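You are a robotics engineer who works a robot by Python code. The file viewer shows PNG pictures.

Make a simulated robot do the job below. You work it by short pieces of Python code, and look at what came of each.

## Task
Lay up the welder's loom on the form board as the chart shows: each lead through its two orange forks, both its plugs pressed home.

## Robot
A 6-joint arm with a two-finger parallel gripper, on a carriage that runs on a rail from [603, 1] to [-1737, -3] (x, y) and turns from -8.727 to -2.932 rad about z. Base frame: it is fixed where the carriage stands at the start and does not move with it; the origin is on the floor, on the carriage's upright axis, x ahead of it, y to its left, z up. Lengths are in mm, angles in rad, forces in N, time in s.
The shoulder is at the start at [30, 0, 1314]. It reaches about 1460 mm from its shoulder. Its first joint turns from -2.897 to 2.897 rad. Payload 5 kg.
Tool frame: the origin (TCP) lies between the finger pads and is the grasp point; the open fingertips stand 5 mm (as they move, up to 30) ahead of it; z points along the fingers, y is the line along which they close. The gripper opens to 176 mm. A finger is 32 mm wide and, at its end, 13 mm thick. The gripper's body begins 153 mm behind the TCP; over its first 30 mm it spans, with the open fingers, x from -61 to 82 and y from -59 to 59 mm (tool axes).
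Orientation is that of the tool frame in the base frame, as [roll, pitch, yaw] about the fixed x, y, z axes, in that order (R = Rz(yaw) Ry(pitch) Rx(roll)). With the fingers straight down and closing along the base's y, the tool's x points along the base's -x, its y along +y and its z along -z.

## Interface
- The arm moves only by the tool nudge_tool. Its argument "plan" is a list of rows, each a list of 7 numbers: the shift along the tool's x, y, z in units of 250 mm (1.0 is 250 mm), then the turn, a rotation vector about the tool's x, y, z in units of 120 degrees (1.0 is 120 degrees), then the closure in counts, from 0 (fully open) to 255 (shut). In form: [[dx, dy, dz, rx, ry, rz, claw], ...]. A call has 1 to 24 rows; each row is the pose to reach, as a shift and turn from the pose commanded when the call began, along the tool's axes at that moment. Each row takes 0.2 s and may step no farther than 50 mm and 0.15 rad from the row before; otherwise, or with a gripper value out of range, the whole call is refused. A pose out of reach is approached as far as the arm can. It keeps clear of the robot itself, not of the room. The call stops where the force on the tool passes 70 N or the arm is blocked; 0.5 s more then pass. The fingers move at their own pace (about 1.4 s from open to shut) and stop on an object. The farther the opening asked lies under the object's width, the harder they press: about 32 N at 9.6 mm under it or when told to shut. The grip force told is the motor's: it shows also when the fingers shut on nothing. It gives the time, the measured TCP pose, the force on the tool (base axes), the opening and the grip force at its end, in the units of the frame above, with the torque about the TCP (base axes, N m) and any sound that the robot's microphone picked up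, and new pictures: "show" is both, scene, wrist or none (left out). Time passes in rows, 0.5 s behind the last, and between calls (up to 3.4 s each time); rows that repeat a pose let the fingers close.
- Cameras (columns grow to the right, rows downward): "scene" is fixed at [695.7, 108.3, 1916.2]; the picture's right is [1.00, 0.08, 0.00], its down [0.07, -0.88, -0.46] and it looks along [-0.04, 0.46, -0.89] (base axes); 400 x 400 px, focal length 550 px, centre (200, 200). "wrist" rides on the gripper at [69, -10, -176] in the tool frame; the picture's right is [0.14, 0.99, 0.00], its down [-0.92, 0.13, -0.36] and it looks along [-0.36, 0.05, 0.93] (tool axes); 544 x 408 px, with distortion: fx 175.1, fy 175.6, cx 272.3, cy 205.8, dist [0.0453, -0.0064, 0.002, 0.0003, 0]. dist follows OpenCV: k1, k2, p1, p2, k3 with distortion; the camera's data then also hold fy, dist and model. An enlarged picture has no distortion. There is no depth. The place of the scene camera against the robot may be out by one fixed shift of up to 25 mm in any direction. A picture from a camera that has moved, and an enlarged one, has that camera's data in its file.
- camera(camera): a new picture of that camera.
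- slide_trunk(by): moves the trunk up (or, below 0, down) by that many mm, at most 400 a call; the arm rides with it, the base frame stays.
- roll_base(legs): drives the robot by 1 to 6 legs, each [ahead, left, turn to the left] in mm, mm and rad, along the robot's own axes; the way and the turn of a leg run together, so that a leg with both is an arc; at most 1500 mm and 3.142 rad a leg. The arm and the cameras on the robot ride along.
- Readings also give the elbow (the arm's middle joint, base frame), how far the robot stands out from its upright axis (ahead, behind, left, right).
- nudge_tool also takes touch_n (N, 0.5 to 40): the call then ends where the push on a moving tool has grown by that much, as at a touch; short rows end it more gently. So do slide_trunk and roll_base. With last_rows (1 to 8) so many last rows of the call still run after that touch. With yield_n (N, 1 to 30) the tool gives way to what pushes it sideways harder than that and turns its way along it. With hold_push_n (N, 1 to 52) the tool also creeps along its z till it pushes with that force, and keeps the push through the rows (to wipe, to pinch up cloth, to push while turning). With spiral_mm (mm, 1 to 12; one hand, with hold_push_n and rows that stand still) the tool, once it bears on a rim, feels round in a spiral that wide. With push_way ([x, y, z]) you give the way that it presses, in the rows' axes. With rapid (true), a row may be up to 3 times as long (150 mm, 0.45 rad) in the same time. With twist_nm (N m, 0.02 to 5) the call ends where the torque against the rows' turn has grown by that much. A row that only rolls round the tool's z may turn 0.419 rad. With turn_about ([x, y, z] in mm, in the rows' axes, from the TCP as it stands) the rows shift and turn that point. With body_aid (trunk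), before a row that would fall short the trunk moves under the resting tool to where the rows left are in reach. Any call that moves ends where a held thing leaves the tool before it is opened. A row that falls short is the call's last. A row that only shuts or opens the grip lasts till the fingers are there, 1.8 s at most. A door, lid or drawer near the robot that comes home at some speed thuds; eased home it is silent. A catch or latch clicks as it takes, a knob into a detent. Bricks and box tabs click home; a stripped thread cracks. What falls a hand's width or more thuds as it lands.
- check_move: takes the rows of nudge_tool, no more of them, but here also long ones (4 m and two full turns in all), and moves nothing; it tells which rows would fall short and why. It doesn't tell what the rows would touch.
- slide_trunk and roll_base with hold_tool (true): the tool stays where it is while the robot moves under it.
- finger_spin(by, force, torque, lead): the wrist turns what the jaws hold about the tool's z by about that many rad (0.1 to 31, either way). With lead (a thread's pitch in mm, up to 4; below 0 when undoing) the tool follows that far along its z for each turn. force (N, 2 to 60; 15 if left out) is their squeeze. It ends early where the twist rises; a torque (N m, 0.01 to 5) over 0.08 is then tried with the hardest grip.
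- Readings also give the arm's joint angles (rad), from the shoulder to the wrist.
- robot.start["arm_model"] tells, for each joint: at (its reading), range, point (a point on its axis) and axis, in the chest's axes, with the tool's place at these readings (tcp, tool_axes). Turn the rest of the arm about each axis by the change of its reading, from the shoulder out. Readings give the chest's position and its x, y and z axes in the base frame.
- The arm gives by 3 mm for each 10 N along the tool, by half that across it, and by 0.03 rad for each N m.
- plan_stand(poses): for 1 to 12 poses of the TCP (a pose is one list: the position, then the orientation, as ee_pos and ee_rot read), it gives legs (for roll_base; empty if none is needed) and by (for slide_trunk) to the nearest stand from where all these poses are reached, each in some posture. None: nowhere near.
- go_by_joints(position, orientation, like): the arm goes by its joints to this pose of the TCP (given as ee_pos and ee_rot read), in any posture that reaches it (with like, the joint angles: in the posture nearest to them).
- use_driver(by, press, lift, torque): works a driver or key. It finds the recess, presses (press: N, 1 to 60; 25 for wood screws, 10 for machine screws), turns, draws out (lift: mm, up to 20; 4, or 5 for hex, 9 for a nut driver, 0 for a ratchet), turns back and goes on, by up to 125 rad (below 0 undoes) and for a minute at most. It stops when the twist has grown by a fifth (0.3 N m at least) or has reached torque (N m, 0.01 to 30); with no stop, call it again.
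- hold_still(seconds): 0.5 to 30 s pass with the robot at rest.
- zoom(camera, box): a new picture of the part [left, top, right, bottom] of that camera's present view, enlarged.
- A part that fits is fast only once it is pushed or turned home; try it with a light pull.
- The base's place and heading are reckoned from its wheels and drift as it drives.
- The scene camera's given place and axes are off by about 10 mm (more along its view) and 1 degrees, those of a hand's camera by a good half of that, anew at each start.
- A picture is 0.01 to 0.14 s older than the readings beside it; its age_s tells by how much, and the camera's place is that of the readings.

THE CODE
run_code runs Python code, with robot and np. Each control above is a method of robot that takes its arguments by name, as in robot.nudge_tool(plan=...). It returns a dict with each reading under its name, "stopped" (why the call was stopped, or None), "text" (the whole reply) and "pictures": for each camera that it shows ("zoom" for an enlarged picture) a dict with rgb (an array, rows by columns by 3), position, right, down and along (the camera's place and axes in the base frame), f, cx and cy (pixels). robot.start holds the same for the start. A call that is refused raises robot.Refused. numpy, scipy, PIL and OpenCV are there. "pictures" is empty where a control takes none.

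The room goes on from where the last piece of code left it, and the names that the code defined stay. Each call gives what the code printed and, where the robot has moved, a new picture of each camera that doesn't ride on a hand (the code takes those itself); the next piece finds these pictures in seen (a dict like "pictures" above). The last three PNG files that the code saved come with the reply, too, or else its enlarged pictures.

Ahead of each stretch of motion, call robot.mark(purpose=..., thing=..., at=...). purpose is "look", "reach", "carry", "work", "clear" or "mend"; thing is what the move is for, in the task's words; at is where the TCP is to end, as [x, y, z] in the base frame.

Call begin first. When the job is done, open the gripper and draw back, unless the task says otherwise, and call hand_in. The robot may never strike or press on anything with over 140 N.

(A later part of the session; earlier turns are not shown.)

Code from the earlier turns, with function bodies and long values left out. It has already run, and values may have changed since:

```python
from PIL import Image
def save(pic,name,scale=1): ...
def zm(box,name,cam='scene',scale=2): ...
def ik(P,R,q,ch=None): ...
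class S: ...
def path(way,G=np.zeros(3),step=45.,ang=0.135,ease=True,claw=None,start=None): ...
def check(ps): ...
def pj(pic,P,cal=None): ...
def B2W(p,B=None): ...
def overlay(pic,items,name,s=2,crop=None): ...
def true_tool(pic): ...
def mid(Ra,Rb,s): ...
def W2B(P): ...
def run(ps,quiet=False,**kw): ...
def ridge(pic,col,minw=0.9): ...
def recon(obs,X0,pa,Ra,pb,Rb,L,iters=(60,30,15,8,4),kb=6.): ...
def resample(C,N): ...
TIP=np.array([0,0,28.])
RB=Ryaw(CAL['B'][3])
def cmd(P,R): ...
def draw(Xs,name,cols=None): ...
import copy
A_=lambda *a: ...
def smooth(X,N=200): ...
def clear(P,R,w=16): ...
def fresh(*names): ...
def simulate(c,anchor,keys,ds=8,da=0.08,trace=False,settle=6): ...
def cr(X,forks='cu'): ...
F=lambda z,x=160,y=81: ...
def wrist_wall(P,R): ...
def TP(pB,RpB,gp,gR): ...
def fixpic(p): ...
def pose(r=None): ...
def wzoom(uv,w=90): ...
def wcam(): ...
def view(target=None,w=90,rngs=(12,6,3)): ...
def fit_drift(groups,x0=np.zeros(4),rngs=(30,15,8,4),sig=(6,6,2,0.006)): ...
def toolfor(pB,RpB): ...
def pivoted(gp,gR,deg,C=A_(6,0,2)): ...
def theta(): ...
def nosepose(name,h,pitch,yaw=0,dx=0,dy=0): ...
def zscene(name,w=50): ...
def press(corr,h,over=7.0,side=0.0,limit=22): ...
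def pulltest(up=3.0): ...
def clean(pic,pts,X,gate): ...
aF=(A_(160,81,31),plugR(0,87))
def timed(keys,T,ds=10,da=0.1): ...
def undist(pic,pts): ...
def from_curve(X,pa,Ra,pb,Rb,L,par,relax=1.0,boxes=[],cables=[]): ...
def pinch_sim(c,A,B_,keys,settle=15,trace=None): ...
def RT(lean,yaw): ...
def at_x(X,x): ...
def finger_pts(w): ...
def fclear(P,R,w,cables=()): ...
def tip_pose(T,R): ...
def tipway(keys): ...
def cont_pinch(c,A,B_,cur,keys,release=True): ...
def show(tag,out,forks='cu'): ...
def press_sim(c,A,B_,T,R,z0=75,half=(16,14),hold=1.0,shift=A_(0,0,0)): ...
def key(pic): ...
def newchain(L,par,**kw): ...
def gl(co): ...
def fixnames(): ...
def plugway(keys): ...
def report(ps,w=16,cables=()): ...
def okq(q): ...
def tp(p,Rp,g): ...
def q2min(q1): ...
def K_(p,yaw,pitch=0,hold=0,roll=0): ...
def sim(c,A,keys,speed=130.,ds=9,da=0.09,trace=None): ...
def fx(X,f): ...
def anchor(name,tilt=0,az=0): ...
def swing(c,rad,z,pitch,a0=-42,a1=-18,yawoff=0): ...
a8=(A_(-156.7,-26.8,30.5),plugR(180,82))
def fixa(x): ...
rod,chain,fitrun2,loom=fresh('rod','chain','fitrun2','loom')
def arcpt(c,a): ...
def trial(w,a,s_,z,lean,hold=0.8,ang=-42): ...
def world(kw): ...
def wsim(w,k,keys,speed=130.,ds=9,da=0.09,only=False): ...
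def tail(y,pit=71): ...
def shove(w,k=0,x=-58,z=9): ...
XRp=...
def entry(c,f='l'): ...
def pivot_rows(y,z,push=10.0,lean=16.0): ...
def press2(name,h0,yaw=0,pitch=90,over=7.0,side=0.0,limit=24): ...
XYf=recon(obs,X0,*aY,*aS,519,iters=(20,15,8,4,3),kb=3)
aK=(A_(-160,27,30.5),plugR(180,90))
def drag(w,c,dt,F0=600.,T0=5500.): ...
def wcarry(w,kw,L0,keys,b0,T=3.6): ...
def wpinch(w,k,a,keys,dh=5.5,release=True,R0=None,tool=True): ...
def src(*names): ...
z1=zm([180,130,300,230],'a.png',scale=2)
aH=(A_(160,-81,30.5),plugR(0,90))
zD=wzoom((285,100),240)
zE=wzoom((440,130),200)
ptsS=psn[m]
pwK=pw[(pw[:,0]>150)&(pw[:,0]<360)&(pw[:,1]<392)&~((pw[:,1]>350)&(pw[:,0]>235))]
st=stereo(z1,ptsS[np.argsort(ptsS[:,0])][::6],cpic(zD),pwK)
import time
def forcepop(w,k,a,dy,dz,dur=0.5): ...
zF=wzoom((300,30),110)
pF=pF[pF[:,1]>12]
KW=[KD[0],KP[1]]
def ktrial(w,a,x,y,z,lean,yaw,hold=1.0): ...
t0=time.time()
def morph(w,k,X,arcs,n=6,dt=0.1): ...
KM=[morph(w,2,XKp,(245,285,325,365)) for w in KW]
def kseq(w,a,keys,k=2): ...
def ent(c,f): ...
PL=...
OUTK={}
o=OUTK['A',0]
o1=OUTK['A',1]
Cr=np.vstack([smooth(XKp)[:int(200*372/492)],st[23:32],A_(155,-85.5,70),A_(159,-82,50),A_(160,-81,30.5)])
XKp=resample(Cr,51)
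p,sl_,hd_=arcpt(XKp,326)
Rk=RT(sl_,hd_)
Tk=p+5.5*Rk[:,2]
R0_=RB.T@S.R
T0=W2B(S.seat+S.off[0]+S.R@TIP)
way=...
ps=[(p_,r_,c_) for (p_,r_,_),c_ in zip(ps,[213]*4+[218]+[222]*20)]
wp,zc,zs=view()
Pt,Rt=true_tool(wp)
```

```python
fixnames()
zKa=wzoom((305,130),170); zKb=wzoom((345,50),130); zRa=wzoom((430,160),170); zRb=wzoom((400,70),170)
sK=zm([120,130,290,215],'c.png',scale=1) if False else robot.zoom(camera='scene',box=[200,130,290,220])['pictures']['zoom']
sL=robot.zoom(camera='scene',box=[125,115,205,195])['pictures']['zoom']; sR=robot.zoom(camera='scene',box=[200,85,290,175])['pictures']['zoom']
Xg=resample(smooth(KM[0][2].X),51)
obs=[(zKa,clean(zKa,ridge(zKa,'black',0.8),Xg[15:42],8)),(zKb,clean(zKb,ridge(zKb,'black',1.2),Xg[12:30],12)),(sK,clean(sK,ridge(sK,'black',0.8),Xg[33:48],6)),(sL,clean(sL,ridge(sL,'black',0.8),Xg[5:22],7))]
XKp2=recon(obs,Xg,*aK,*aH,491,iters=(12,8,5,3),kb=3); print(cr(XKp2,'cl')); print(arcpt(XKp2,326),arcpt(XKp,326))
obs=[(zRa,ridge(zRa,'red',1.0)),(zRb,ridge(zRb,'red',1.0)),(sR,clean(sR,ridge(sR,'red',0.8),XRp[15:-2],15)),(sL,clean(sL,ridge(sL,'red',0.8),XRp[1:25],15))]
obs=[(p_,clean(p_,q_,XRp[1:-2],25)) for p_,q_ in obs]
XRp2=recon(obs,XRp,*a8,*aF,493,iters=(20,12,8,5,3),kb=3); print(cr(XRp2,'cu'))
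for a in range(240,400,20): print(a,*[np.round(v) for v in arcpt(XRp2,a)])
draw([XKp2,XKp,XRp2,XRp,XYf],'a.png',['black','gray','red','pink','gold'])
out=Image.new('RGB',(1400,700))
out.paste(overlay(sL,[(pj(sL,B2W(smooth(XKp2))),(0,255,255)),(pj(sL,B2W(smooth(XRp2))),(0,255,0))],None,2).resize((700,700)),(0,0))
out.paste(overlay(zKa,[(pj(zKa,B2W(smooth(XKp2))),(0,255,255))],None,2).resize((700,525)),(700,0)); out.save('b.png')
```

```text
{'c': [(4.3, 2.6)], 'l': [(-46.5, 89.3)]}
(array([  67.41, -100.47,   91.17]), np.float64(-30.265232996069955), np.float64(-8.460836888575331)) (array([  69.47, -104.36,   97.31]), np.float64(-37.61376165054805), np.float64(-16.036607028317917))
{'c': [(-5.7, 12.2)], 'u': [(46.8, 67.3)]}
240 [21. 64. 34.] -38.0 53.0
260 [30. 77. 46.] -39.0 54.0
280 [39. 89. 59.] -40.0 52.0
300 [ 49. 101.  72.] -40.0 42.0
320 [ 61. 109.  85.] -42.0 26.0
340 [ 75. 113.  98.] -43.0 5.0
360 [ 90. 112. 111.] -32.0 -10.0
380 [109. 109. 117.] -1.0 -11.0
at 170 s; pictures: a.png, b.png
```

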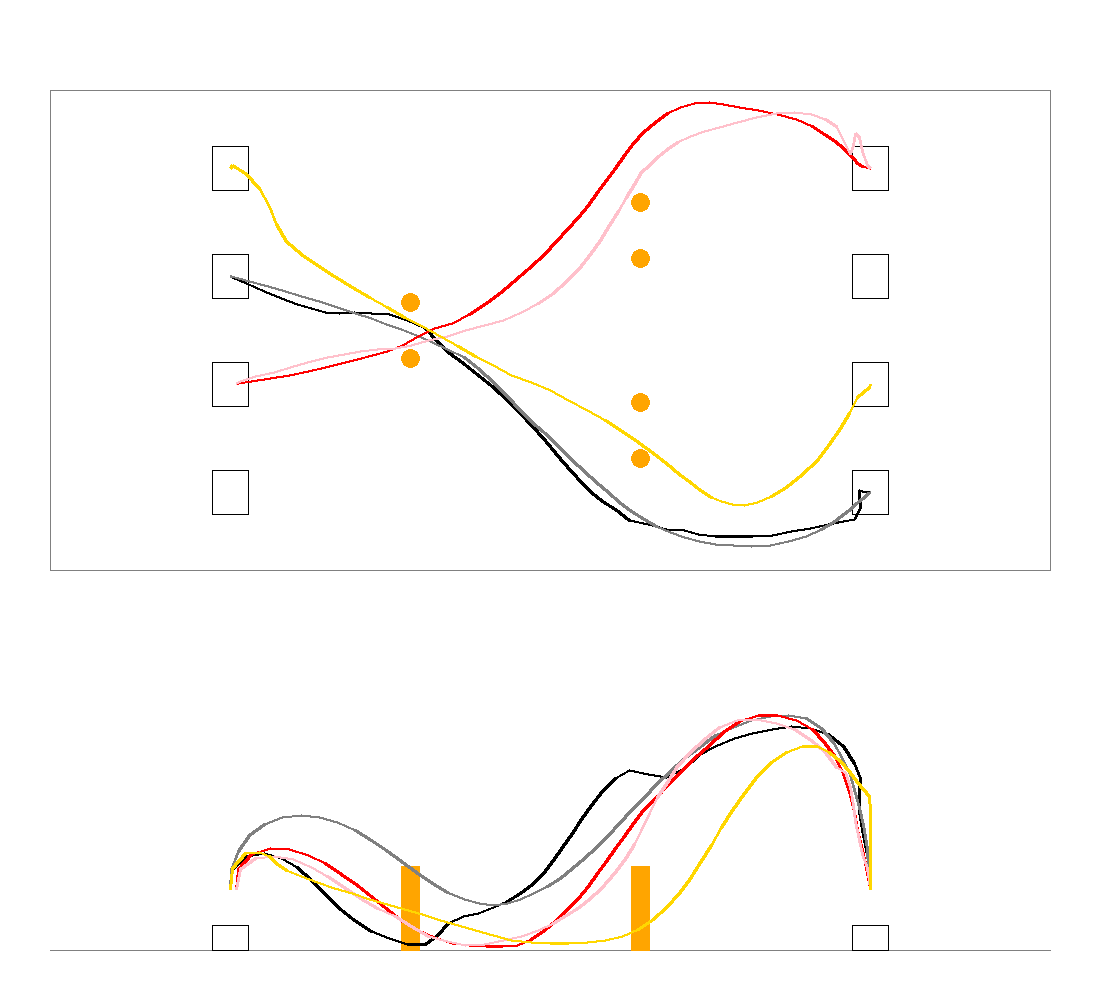

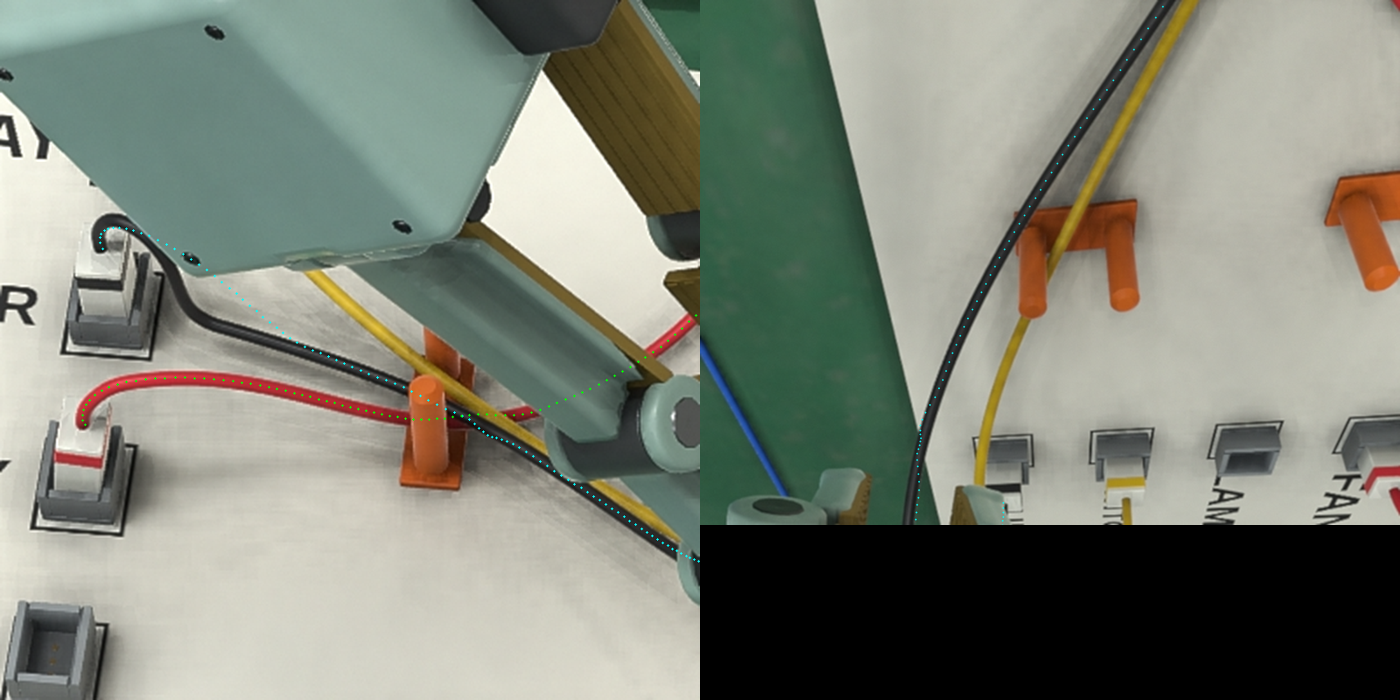

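```python
zKc=wzoom((272,195),90)
obs=[(z1,ptsS[ptsS[:,0]<300]),(zD,pwK),(zF,pF),(zKa,clean(zKa,ridge(zKa,'black',0.8),XKp[18:36],8)),(zKb,clean(zKb,ridge(zKb,'black',1.2),Xg[12:30],12)),(zKc,clean(zKc,ridge(zKc,'black',1.5),XKp[28:38],5)),(sK,clean(sK,ridge(sK,'black',0.8),XKp[33:48],4)),(sL,clean(sL,ridge(sL,'black',0.8),Xg[5:22],7))]
X1=np.vstack([Xg[:22],XKp[22:]])
XKp2=recon(obs,X1,*aK,*aH,491,iters=(8,5,3),kb=5); print(cr(XKp2,'cl')); print(arcpt(XKp2,326),arcpt(XKp,326))
Q=(B2W(smooth(XKp2))-Pt)@Rt; k=(abs(Q[:,0])<22)&(Q[:,2]<80); print(Q[k][::3].round(1))
overlay(zKc,[(pj(zKc,B2W(smooth(XKp2))),(0,255,255)),(pj(zKc,B2W(smooth(XKp))),(255,0,255))],'b.png',2)
draw([XKp2,XKp,XYf],'a.png',['black','gray','gold'])
```

```text
{'c': [(5.0, 2.8)], 'l': [(-42.8, 74.4)]}
(array([  67.67, -103.26,   96.65]), np.float64(-38.86860523439062), np.float64(-17.13084053586452)) (array([  69.47, -104.36,   97.31]), np.float64(-37.61376165054805), np.float64(-16.036607028317917))
[[ 22.    0.4  54. ]
 [ 14.5   0.8  52.7]
 [  7.    0.4  52.1]
 [ -0.5   0.1  52.1]
 [ -8.1   0.4  52.2]
 [-15.6   0.8  52.8]]
at 170 s; pictures: b.png, a.png
```

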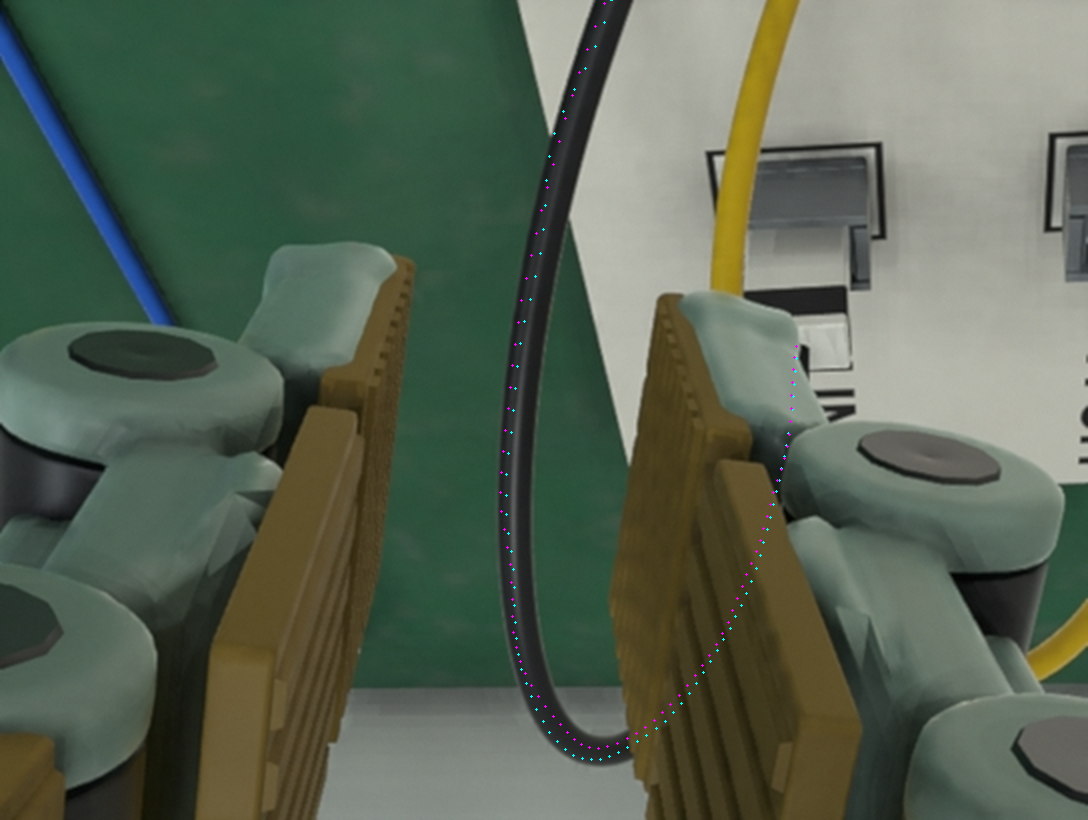

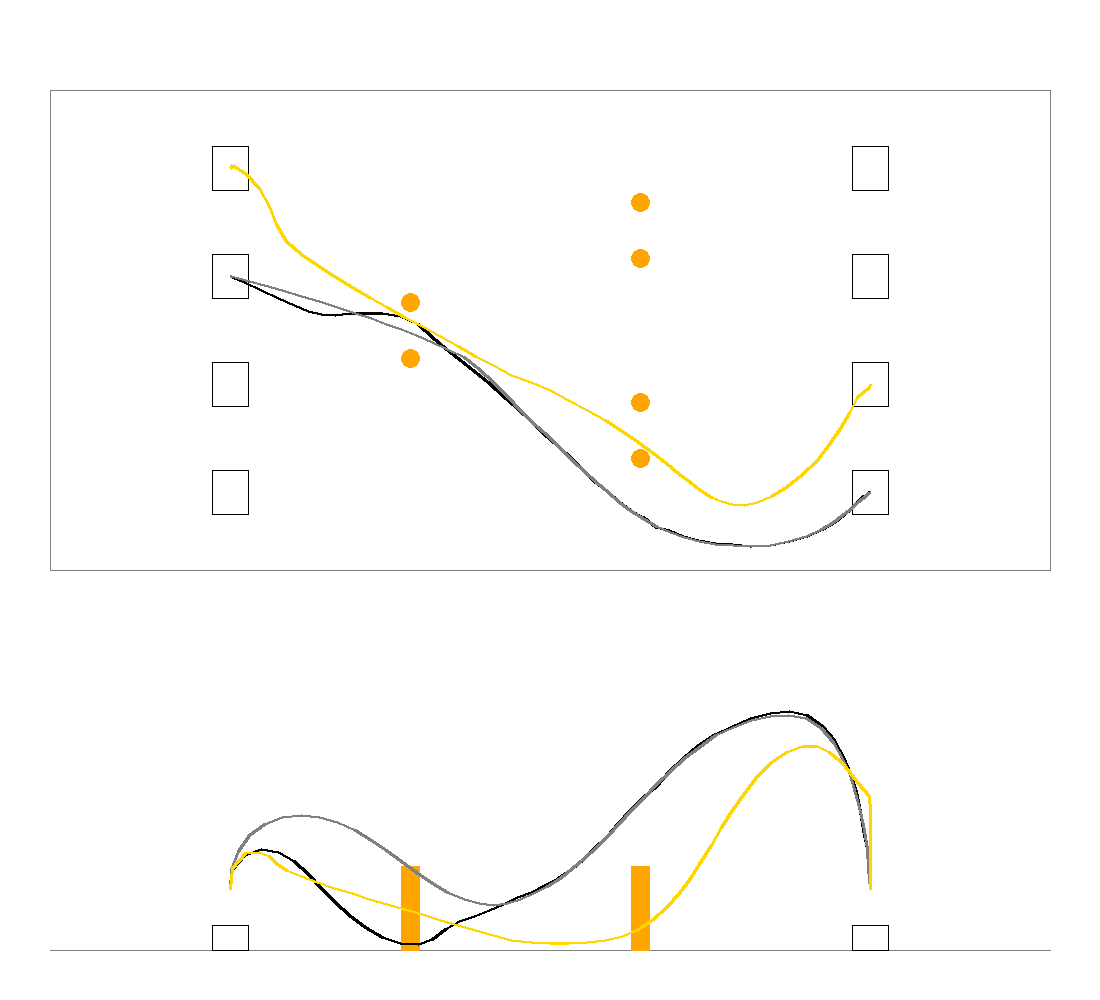

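```python
S.off=(A_(1.6,-1.0,0.5),np.eye(3))
P1=S.P+30*S.R[:,2]
ps=path([(P1,S.R)],step=18,claw=228)
robot.mark(purpose='mend',thing='pinch the black lead',at=[float(v) for v in P1])
r=run(ps+[(P1,S.R,255)]*2)
print(r['width'])
if 1.5<r['width']<6:
    kK=[(A_(70,-82,96),RT(-36,-20)),(A_(74,-63,87),RT(-33,-24)),(A_(81,-63,70),RT(-28,-24))]
    ps=path(tipway(kK),G=TIP,step=16,ang=0.11); assert check(ps).startswith('every')
    robot.mark(purpose='mend',thing='black lead over the lower fork',at=[float(v) for v in ps[-1][0]])
    r=run(ps)
wp,zc,zs=view(); Pt,Rt=true_tool(wp); print(W2B(Pt+Rt@TIP)); save(wzoom((285,150),200),'a.png',2); s2=zm([150,110,300,230],'b.png',scale=2.5)
```

```text
t 171.6 pos [718.2, 662.7, 947.3] rot [3.134, 0.658, 2.857] F [-0.6, 0.4, -0.3] M [0.02, -0.01, 0.01] w 2.9 gf 31.7 q [-0.218, 0.649, 0.0, 1.869, -0.967, 0.831, 2.244] | stopped: None
    {'mean force': [-0.08, 0.09, 0.24], "joints allow a turn about the tool's z of": [0.698, -5.236]}
   off cmd [ 1.95 -1.72 -0.75] [ 0.31 -0.18 -0.08]
2.9
t 173.3 pos [732.5, 705.8, 927.7] rot [3.14, 0.489, 2.722] F [0.4, -1.1, 0.5] M [0.02, 0.03, -0.01] w 2.9 gf 31.8 q [-0.166, 0.716, 0.0, 1.682, -0.665, 0.866, 2.049] | stopped: None
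    {"joints allow a turn about the tool's z of": [0.873, -5.061]}
   off cmd [ 3.39 -1.26  0.07] [ 0.07 -0.05 -0.07]
view: n 239 med 0.18 inl 0.96 dv [-0.92  0.22 -1.57 -4.33 -1.38  2.46]
true-cmd [ 1.24 -0.87  1.81] [ 3.33 -7.39 -3.51] true-read [-2.15  0.38  1.75]
[ 80.81 -62.83  71.39]
at 173 s; pictures: scene, a.png, b.png
```

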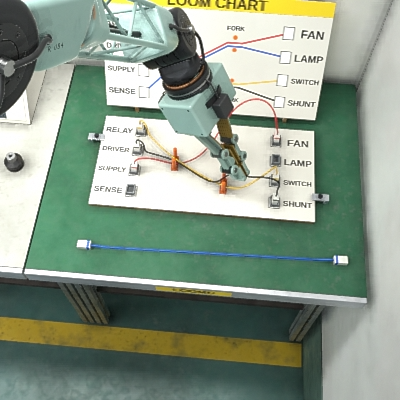

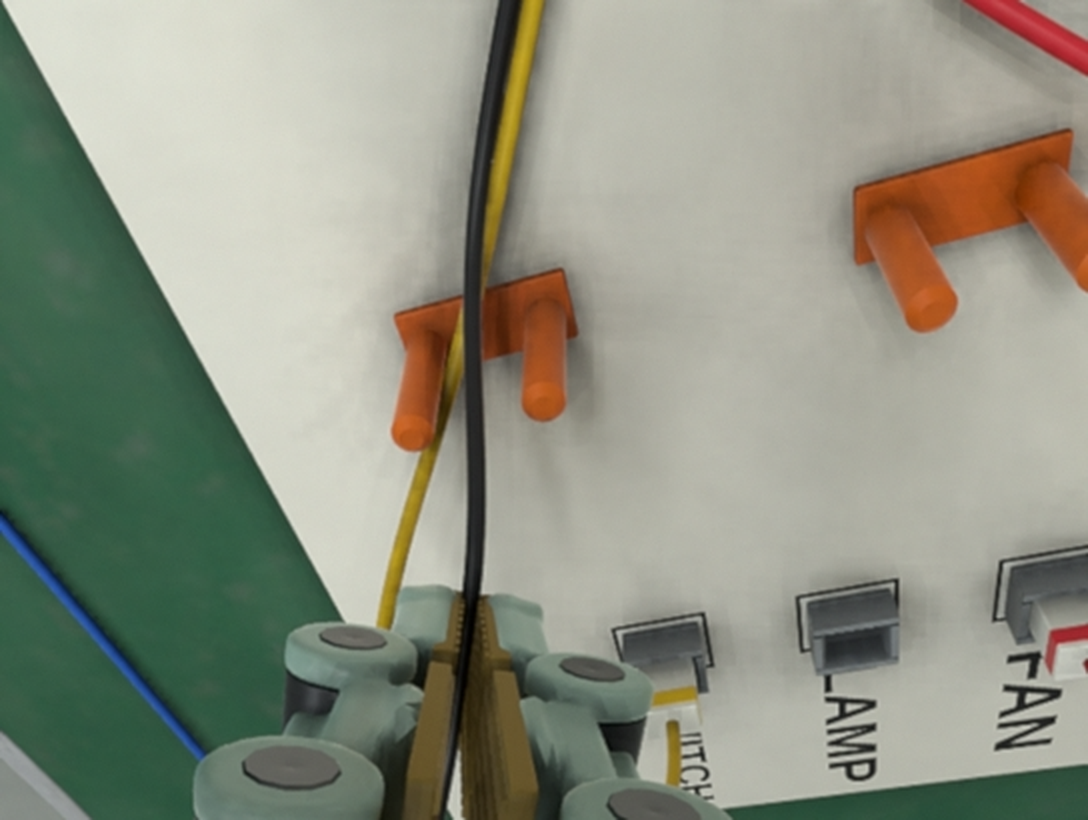

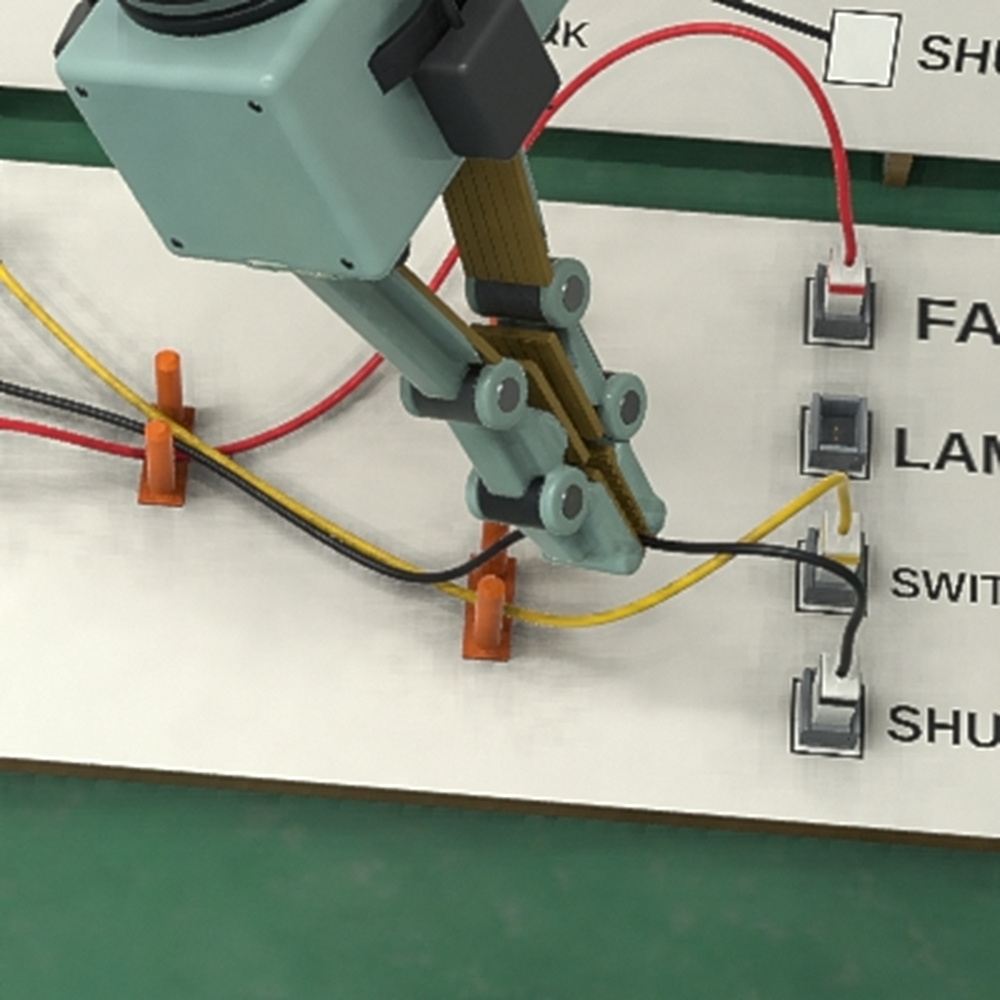

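```python
S.off=(A_(1.8,-1.0,0.7),np.eye(3))
kK=[(A_(90,-68,49),RT(-21,-24)),(A_(97,-78,23),RT(-9,-26)),(A_(101,-87,5),RT(0,-26))]
ps=path(tipway(kK),G=TIP,step=14,ang=0.1); assert check(ps).startswith('every')
robot.mark(purpose='mend',thing='press the black lead down into the lower fork',at=[float(v) for v in ps[-1][0]])
r=run(ps)
wp,zc,zs=view(); Pt,Rt=true_tool(wp); print(W2B(Pt+Rt@TIP)); save(wp,'w.png',2); s2=zm([190,120,310,240],'b.png',scale=2.5); wpK2=wp
```

```text
t 174.9 pos [761.9, 675.6, 866.9] rot [3.137, 0.0, 2.688] F [0.1, 0.3, 0.7] M [0.13, 0.06, -0.01] w 2.9 gf 31.9 q [0.077, 0.747, 0.0, 1.672, -0.002, 0.719, 1.372] | stopped: None
    {"joints allow a turn about the tool's z of": [1.571, -4.363]}
   off cmd [ 0.95 -2.15  1.19] [ 0.24 -0.12 -0.07]
view: n 207 med 0.25 inl 0.94 dv [-0.59 -1.74 -0.91 -5.26  2.57 -1.98]
true-cmd [ 0.65 -1.2   1.37] [  1.87 -11.02   1.12] true-read [-0.29  0.95  0.18]
[100.16 -87.15   5.68]
at 175 s; pictures: scene, w.png, b.png
```

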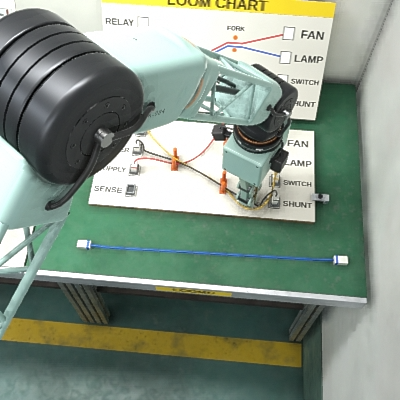

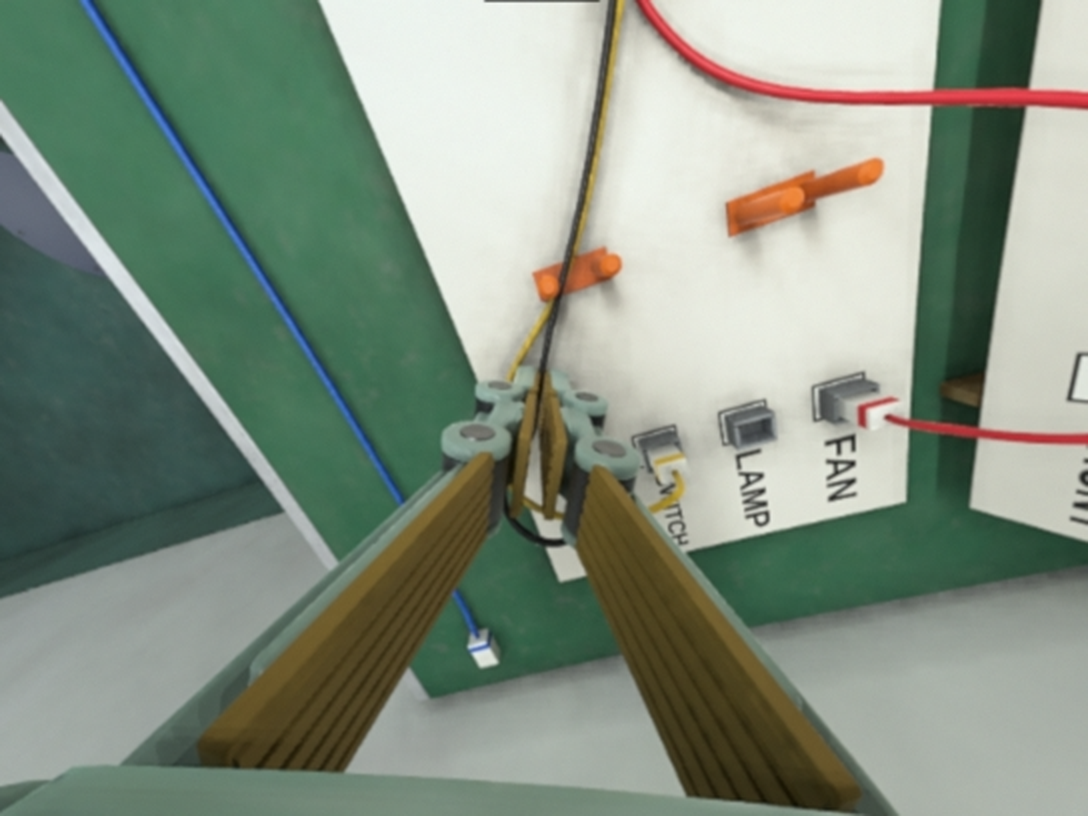

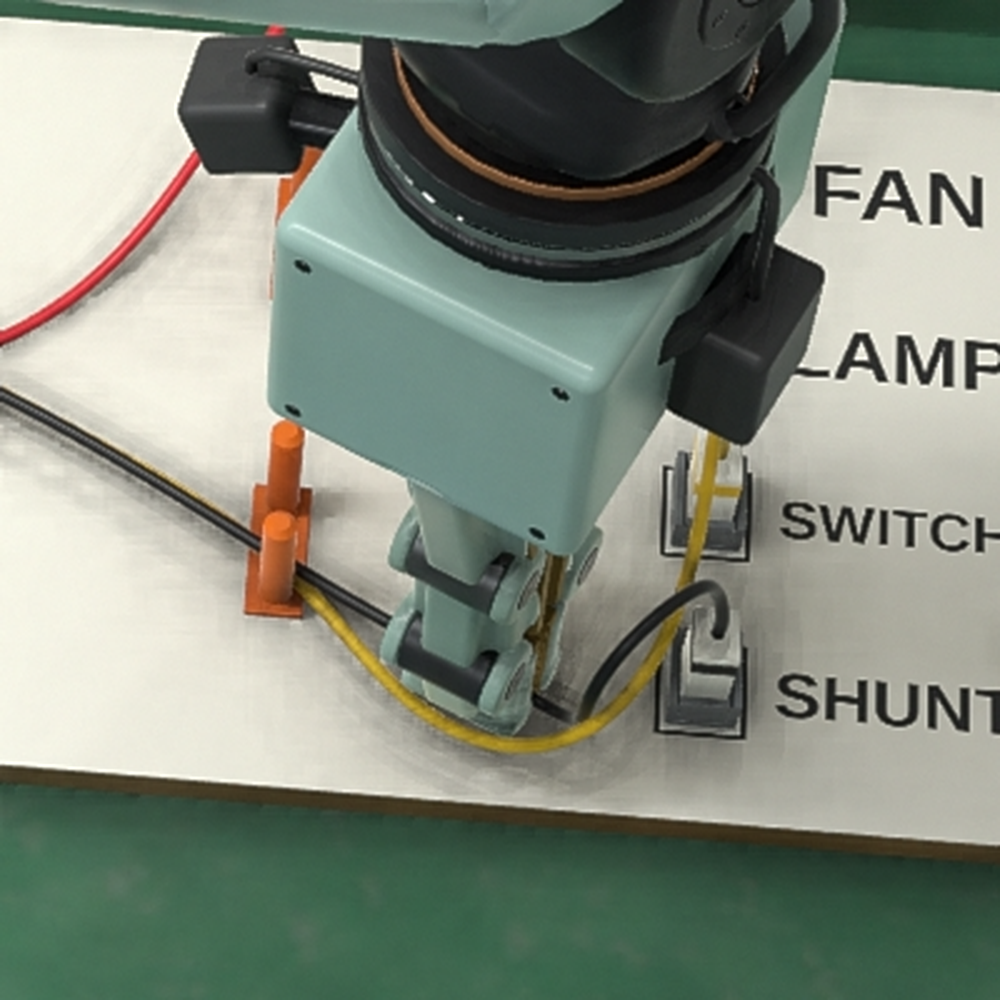

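```python
fixnames(); t0=time.time()
zRc=wzoom((420,50),240); zRd=wzoom((480,215),130)
obs=[(zRa,ridge(zRa,'red',1.0)),(zRb,ridge(zRb,'red',1.0)),(sR,ridge(sR,'red',0.8)),(sL,ridge(sL,'red',0.8)),(zRc,ridge(zRc,'red',1.0)),(zRd,ridge(zRd,'red',1.5)),(zE,ridge(zE,'red',1.5))]
obs=[(p_,clean(p_,q_,XRp2[1:-1],10)) for p_,q_ in obs]
XRp3=recon(obs,XRp2,*a8,*aF,493,iters=(10,8,5,3),kb=5); print(cr(XRp3,'cu'))
C=resample(smooth(XRp3),494); print('arc at centre',np.argmin(abs(C[:250,0]+70)))
for a in range(260,380,15): print(a,*[np.round(v) for v in arcpt(XRp3,a)],'|',arcpt(OUTK['C',0][0],a)[0].round(),arcpt(OUTK['C',1][0],a)[0].round())
RM=[morph(OUTK['C',m_],0,XRp3,(245,285,325,365)) for m_ in (0,1)]
for w in RM: C=resample(smooth(w[0].X),494); print(fx(w[0].X,'cu'),np.argmin(abs(C[:250,0]+70)))
draw([XRp3,XRp2,RM[0][0].X,RM[1][0].X],'a.png',['red','pink','blue','cyan']); print(time.time()-t0)
```

```text
{'c': [(-5.6, 11.8)], 'u': [(50.6, 65.0)]}
arc at centre 110
260 [30. 84. 41.] -44.0 51.0 | [39. 60. 39.] [ 26. 106.  29.]
275 [36. 92. 52.] -47.0 48.0 | [46. 67. 51.] [ 33. 115.  39.]
290 [44. 99. 63.] -49.0 39.0 | [52. 73. 63.] [ 41. 122.  49.]
305 [ 52. 105.  74.] -47.0 31.0 | [59. 79. 75.] [ 49. 128.  61.]
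320 [ 61. 110.  85.] -45.0 22.0 | [67. 84. 87.] [ 59. 131.  72.]
335 [ 71. 113.  95.] -44.0 10.0 | [76. 88. 98.] [ 69. 132.  82.]
350 [ 82. 113. 105.] -39.0 -3.0 | [ 86.  91. 108.] [ 81. 131.  91.]
365 [ 95. 111. 114.] -26.0 -10.0 | [ 99.  94. 116.] [ 94. 129.  98.]
c[[-7.5, 19.8]] u[[49.7, 63.9]] 112
c[[4.5, 19.8]] u[[51.2, 64.5]] 109
10.128674745559692
at 175 s; pictures: a.png
```

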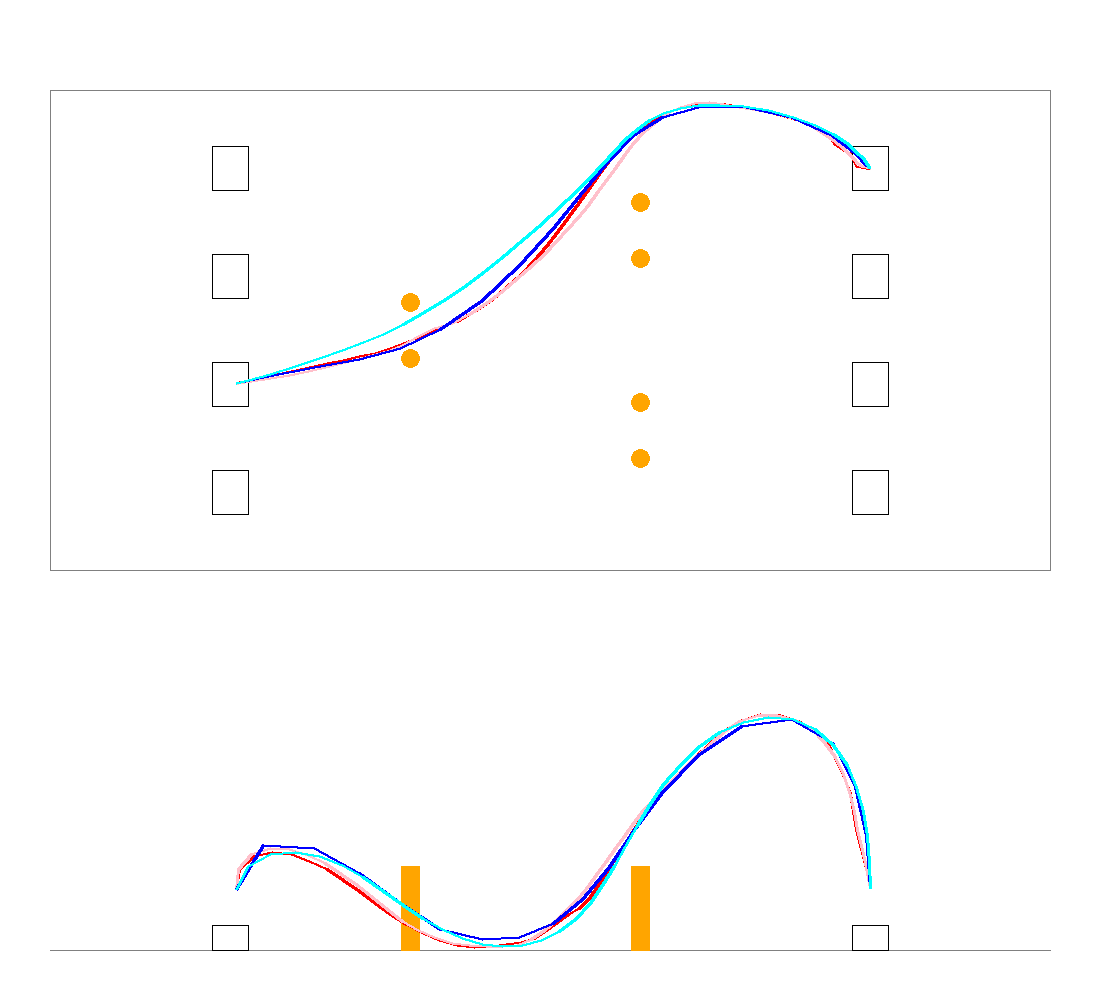

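```python
fixnames(); t0=time.time()
PL={'A':(308,[((58,82,78),-44,27,0.5),((68,60,72),-38,24,0.5),((88,66,45),-24,22,0.6),((100,68,22),-10,18,0.4),((106,68,3),0,15,0.4),((106,68,3),0,15,1.5)]),
    'B':(320,[((65,86,86),-43,23,0.5),((77,63,78),-36,24,0.5),((97,69,48),-22,21,0.6),((108,71,22),-10,17,0.4),((113,71,3),0,13,0.4),((113,71,3),0,13,1.5)]),
    'C':(320,[((65,86,86),-43,23,0.5),((77,63,78),-36,24,0.5),((97,69,48),-22,24,0.6),((105,79,22),-10,26,0.4),((110,86,3),0,28,0.4),((110,86,3),0,28,1.5)]),
    'D':(335,[((74,88,96),-42,15,0.5),((86,67,86),-34,22,0.5),((105,72,50),-20,20,0.6),((113,73,22),-8,16,0.4),((116,72,3),0,12,0.4),((116,72,3),0,12,1.5)]),
    'E':(320,[((65,86,86),-43,23,0.5),((77,63,78),-36,24,0.5),((97,67,48),-22,18,0.6),((108,62,22),-10,8,0.4),((113,57,3),0,2,0.4),((113,57,3),0,2,1.5)])}
OUTR={}
for n_,(a,keys) in PL.items():
    for m_,w in enumerate(RM):
        o=kseq(w,a,keys,0); OUTR[n_,m_]=o; o2=shove(o)
        print(n_,m_,'entry',ent(o[0],'u'),'held',fx(o[0].held,'cu'),'| after R',fx(o[0].X,'cu'),'shoved',fx(o2[0].X,'u'),'Y',fx(o[1].X,'c'),'K',fx(o[2].X,'c'))
print(time.time()-t0)
draw([OUTR[n_,0][0].X for n_ in PL]+[OUTR['B',0][0].held,OUTR['B',1][0].X],'b.png')
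```

```text
A 0 entry (1.8, 40.3) held c[[-3.7, 19.7]] u[[-3.0, 5.3]] | after R c[[-4.2, 20.2]] u[[5.0, 2.7]] shoved u[[4.9, 2.9]] Y c[[7.6, 21.3]] K c[[7.0, 25.7]]
A 1 entry (7.1, 40.8) held c[[3.0, 21.4]] u[[7.4, 4.6]] | after R c[[2.8, 21.3]] u[[7.7, 5.8]] shoved u[[7.7, 6.2]] Y c[[6.9, 24.8]] K c[[1.7, 26.7]]
B 0 entry (8.9, 41.0) held c[[-6.0, 21.9]] u[[1.6, 2.5]] | after R c[[-5.7, 22.0]] u[[6.4, 2.3]] shoved u[[6.4, 2.5]] Y c[[7.6, 21.2]] K c[[7.0, 25.7]]
B 1 entry (22.5, 39.1) held c[[2.1, 21.5]] u[[20.6, 3.8]] | after R c[[1.2, 21.7]] u[[59.9, 12.6]] shoved u[[62.5, 13.2]] Y c[[6.9, 25.0]] K c[[1.4, 26.5]]
C 0 entry (8.9, 41.0) held c[[-3.8, 20.5]] u[[-0.4, 2.5]] | after R c[[-4.2, 20.8]] u[[4.9, 3.0]] shoved u[[4.8, 3.1]] Y c[[7.7, 21.4]] K c[[7.1, 25.9]]
C 1 entry (22.5, 39.1) held c[[6.3, 20.4]] u[[20.7, 2.4]] | after R c[[5.5, 20.6]] u[[71.6, 26.7]] shoved u[[73.3, 28.4]] Y c[[7.0, 25.0]] K c[[1.7, 26.3]]
D 0 entry (17.6, 42.7) held c[[-7.4, 22.0]] u[[20.6, 5.6]] | after R c[[-7.4, 22.3]] u[[51.9, 7.8]] shoved u[[52.9, 7.8]] Y c[[7.5, 21.0]] K c[[7.0, 25.4]]
D 1 entry (31.8, 39.1) held c[[-2.8, 23.7]] u[[25.9, 3.7]] | after R c[[-3.3, 23.4]] u[[75.0, 10.7]] shoved u[[75.5, 10.9]] Y c[[6.8, 25.2]] K c[[1.2, 27.1]]
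E 0 entry (8.9, 41.0) held c[[-7.3, 22.0]] u[[3.2, 2.8]] | after R c[[-7.2, 22.3]] u[[2.0, 9.2]] shoved u[[8.7, 12.6]] Y c[[7.6, 21.2]] K c[[7.0, 25.7]]
E 1 entry (22.5, 39.1) held c[[1.0, 21.0]] u[[20.4, 7.0]] | after R c[[1.4, 21.1]] u[[52.1, 32.2]] shoved u[[53.8, 36.0]] Y c[[6.8, 24.6]] K c[[1.3, 25.8]]
76.19351148605347
at 175 s; pictures: b.png
```

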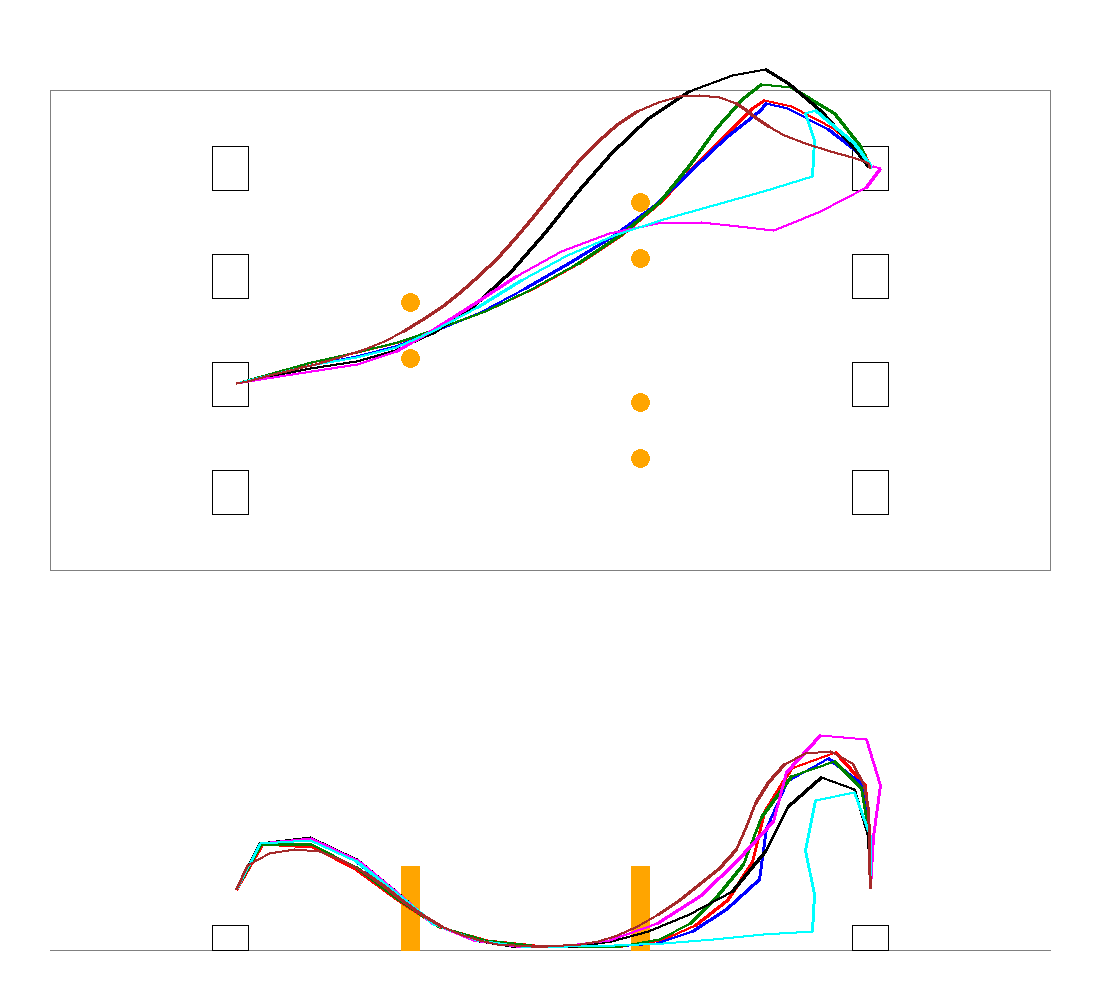

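```python
fixnames()
p,sl_,hd_=arcpt(XRp3,307); print(p,sl_,hd_)
Rr=RT(-44,hd_); Tr=p+5.5*Rr[:,2]
S.off=(A_(1.6,-1.2,0.7),np.eye(3))
R0_=RT(0,-26); T0=A_(101,-87,5)
way=tipway([(T0+[0,1,28],R0_),(T0+[-3,4,72],R0_),(A_(88,-68,116),mid(R0_,Rr,0.12)),(A_(58,0,132),mid(R0_,Rr,0.5)),(A_(32,70,116),mid(R0_,Rr,0.88)),(Tr-30*Rr[:,2],Rr)])
ps=path(way,G=TIP,step=36,ang=0.125); ps=[(p_,r_,c_) for (p_,r_,_),c_ in zip(ps,[237]*4+[230]+[222]*20)]
report(ps,23,[XRp3,XYf])
for T,l_,y_ in ((Tr,-44,hd_),((68,56,72),-38,24),((88,63,45),-24,22),((100,67,22),-10,18),((106,68,3),0,15)):
    P,R=cmd(*tip_pose(A_(*T),RT(l_,y_))); print(clear(P,R,4),fclear(P,R,4),ik(P,R,np.array(S.last['joint angles']))[0])
```

```text
[ 53.14 105.54  75.25] -46.09056661249821 29.584939301060217
[101. -86.  25.] 237 {'chart': 195, 'wall': 158, 'posts': 40, 'board': 25, 'table': 37} {'cab0': 133.6, 'cab1': 0.4} [0.07 1.66 0.   0.75 1.37]
[100. -85.  60.] 237 {'chart': 206, 'wall': 159, 'posts': 43, 'board': 60, 'table': 72} {'cab0': 138.7, 'cab1': 0.1} [0.07 1.64 0.   0.81 1.37]
[ 95. -79.  95.] 237 {'chart': 211, 'wall': 170, 'posts': 62, 'board': 94, 'table': 106} {'cab0': 143.3, 'cab1': 3.8} [ 0.05  1.64 -0.04  0.83  1.38]
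[ 86. -65. 118.] 237 {'chart': 209, 'wall': 194, 'posts': 76, 'board': 116, 'table': 128} {'cab0': 140.2, 'cab1': 26.2} [ 0.01  1.65 -0.12  0.8   1.39]
[ 78. -48. 125.] 230 {'chart': 198, 'wall': 218, 'posts': 80, 'board': 121, 'table': 133} {'cab0': 131.5, 'cab1': 39.4} [-0.04  1.68 -0.22  0.75  1.41]
[ 70. -29. 129.] 222 {'chart': 184, 'wall': 244, 'posts': 82, 'board': 124, 'table': 136} {'cab0': 117.5, 'cab1': 53.7} [-0.09  1.7  -0.33  0.7   1.45]
[ 62. -10. 132.] 222 {'chart': 168, 'wall': 270, 'posts': 84, 'board': 125, 'table': 137} {'cab0': 100.8, 'cab1': 69.7} [-0.13  1.72 -0.46  0.64  1.5 ]
[ 54.   9. 132.] 222 {'chart': 153, 'wall': 289, 'posts': 85, 'board': 124, 'table': 136} {'cab0': 86.1, 'cab1': 86.1} [-0.17  1.75 -0.61  0.59  1.58]
[ 45.  27. 129.] 222 {'chart': 136, 'wall': 297, 'posts': 81, 'board': 121, 'table': 133} {'cab0': 74.3, 'cab1': 103.4} [-0.21  1.79 -0.79  0.55  1.68]
[ 37.  45. 125.] 222 {'chart': 119, 'wall': 305, 'posts': 75, 'board': 115, 'table': 127} {'cab0': 63.7, 'cab1': 120.4} [-0.24  1.82 -1.    0.51  1.82]
[ 32.  64. 118.] 222 {'chart': 99, 'wall': 308, 'posts': 69, 'board': 108, 'table': 120} {'cab0': 52.6, 'cab1': 127.1} [-0.27  1.85 -1.23  0.5   1.96]
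[ 35.  86. 104.] 222 {'chart': 74, 'wall': 305, 'posts': 53, 'board': 93, 'table': 105} {'cab0': 35.0, 'cab1': 127.7} [-0.28  1.86 -1.49  0.49  2.13]
[38. 97. 93.] 222 {'chart': 60, 'wall': 301, 'posts': 43, 'board': 82, 'table': 94} {'cab0': 24.3, 'cab1': 125.1} [-0.28  1.87 -1.62  0.5   2.22]
every row is in reach
{'chart': 47, 'wall': 289, 'posts': 32, 'board': 59, 'table': 71} {'posts': np.float64(31.4), 'board': np.float64(59.5)} [-0.26  0.73  0.    1.84 -1.65  0.49  2.24]
{'chart': 92, 'wall': 277, 'posts': 22, 'board': 61, 'table': 73} {'posts': np.float64(21.0), 'board': np.float64(61.4)} [-0.22  0.69  0.    1.85 -1.36  0.47  2.01]
{'chart': 71, 'wall': 256, 'posts': 21, 'board': 38, 'table': 50} {'posts': np.float64(18.7), 'board': np.float64(37.8)} [-0.14  0.75  0.    1.66 -0.61  0.51  1.25]
{'chart': 58, 'wall': 193, 'posts': 26, 'board': 19, 'table': 31} {'posts': np.float64(26.1), 'board': np.float64(18.5)} [-0.07  0.84  0.    1.44 -0.17  0.75  0.87]
{'chart': 53, 'wall': 152, 'posts': 35, 'board': 2, 'table': 14} {'posts': np.float64(34.3), 'board': np.float64(2.3)} [-0.02  0.92  0.    1.28  0.    0.94  0.75]
at 175 s; pictures: scene
```

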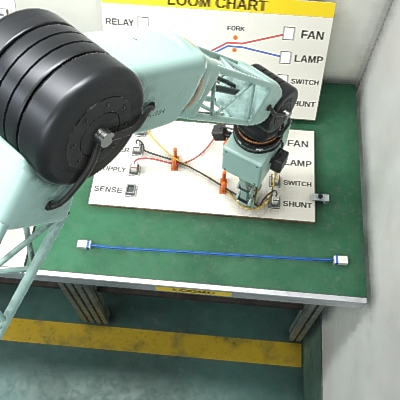

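```python
robot.mark(purpose='clear',thing='black lead',at=[float(v) for v in ps[2][0]])
r=run([(S.P,S.R,237)]+ps[:3],quiet=True)
robot.mark(purpose='mend',thing='red lead, which slipped out of the upper fork',at=[float(v) for v in ps[-1][0]])
r=run(ps[3:])
wp,zc,zs=view(); Pt,Rt=true_tool(wp); save(wp,'w.png',2); s2=zm([110,80,330,260],'b.png',scale=2.5); wpR=wp
```

```text
t 179.4 pos [681.9, 852.5, 945.7] rot [3.138, 0.765, -2.623] F [0.4, 0.2, 0.6] M [-0.07, 0.06, -0.03] w 22.8 gf 0.0 q [-0.279, 0.686, 0.0, 1.869, -1.62, 0.492, 2.22] | stopped: None
    {"joints allow a turn about the tool's z of": [0.698, -5.236]}
   off cmd [ 0.55  0.11 -0.03] [0.05 0.22 0.19]
view: n 510 med 0.23 inl 0.95 dv [ 0.12 -0.85  1.42 -2.68 -1.18  0.64]
true-cmd [ 0.27  0.01 -0.42] [ 5.37 -1.22  2.67] true-read [-0.29 -0.1  -0.39]
at 179 s; pictures: scene, w.png, b.png
```

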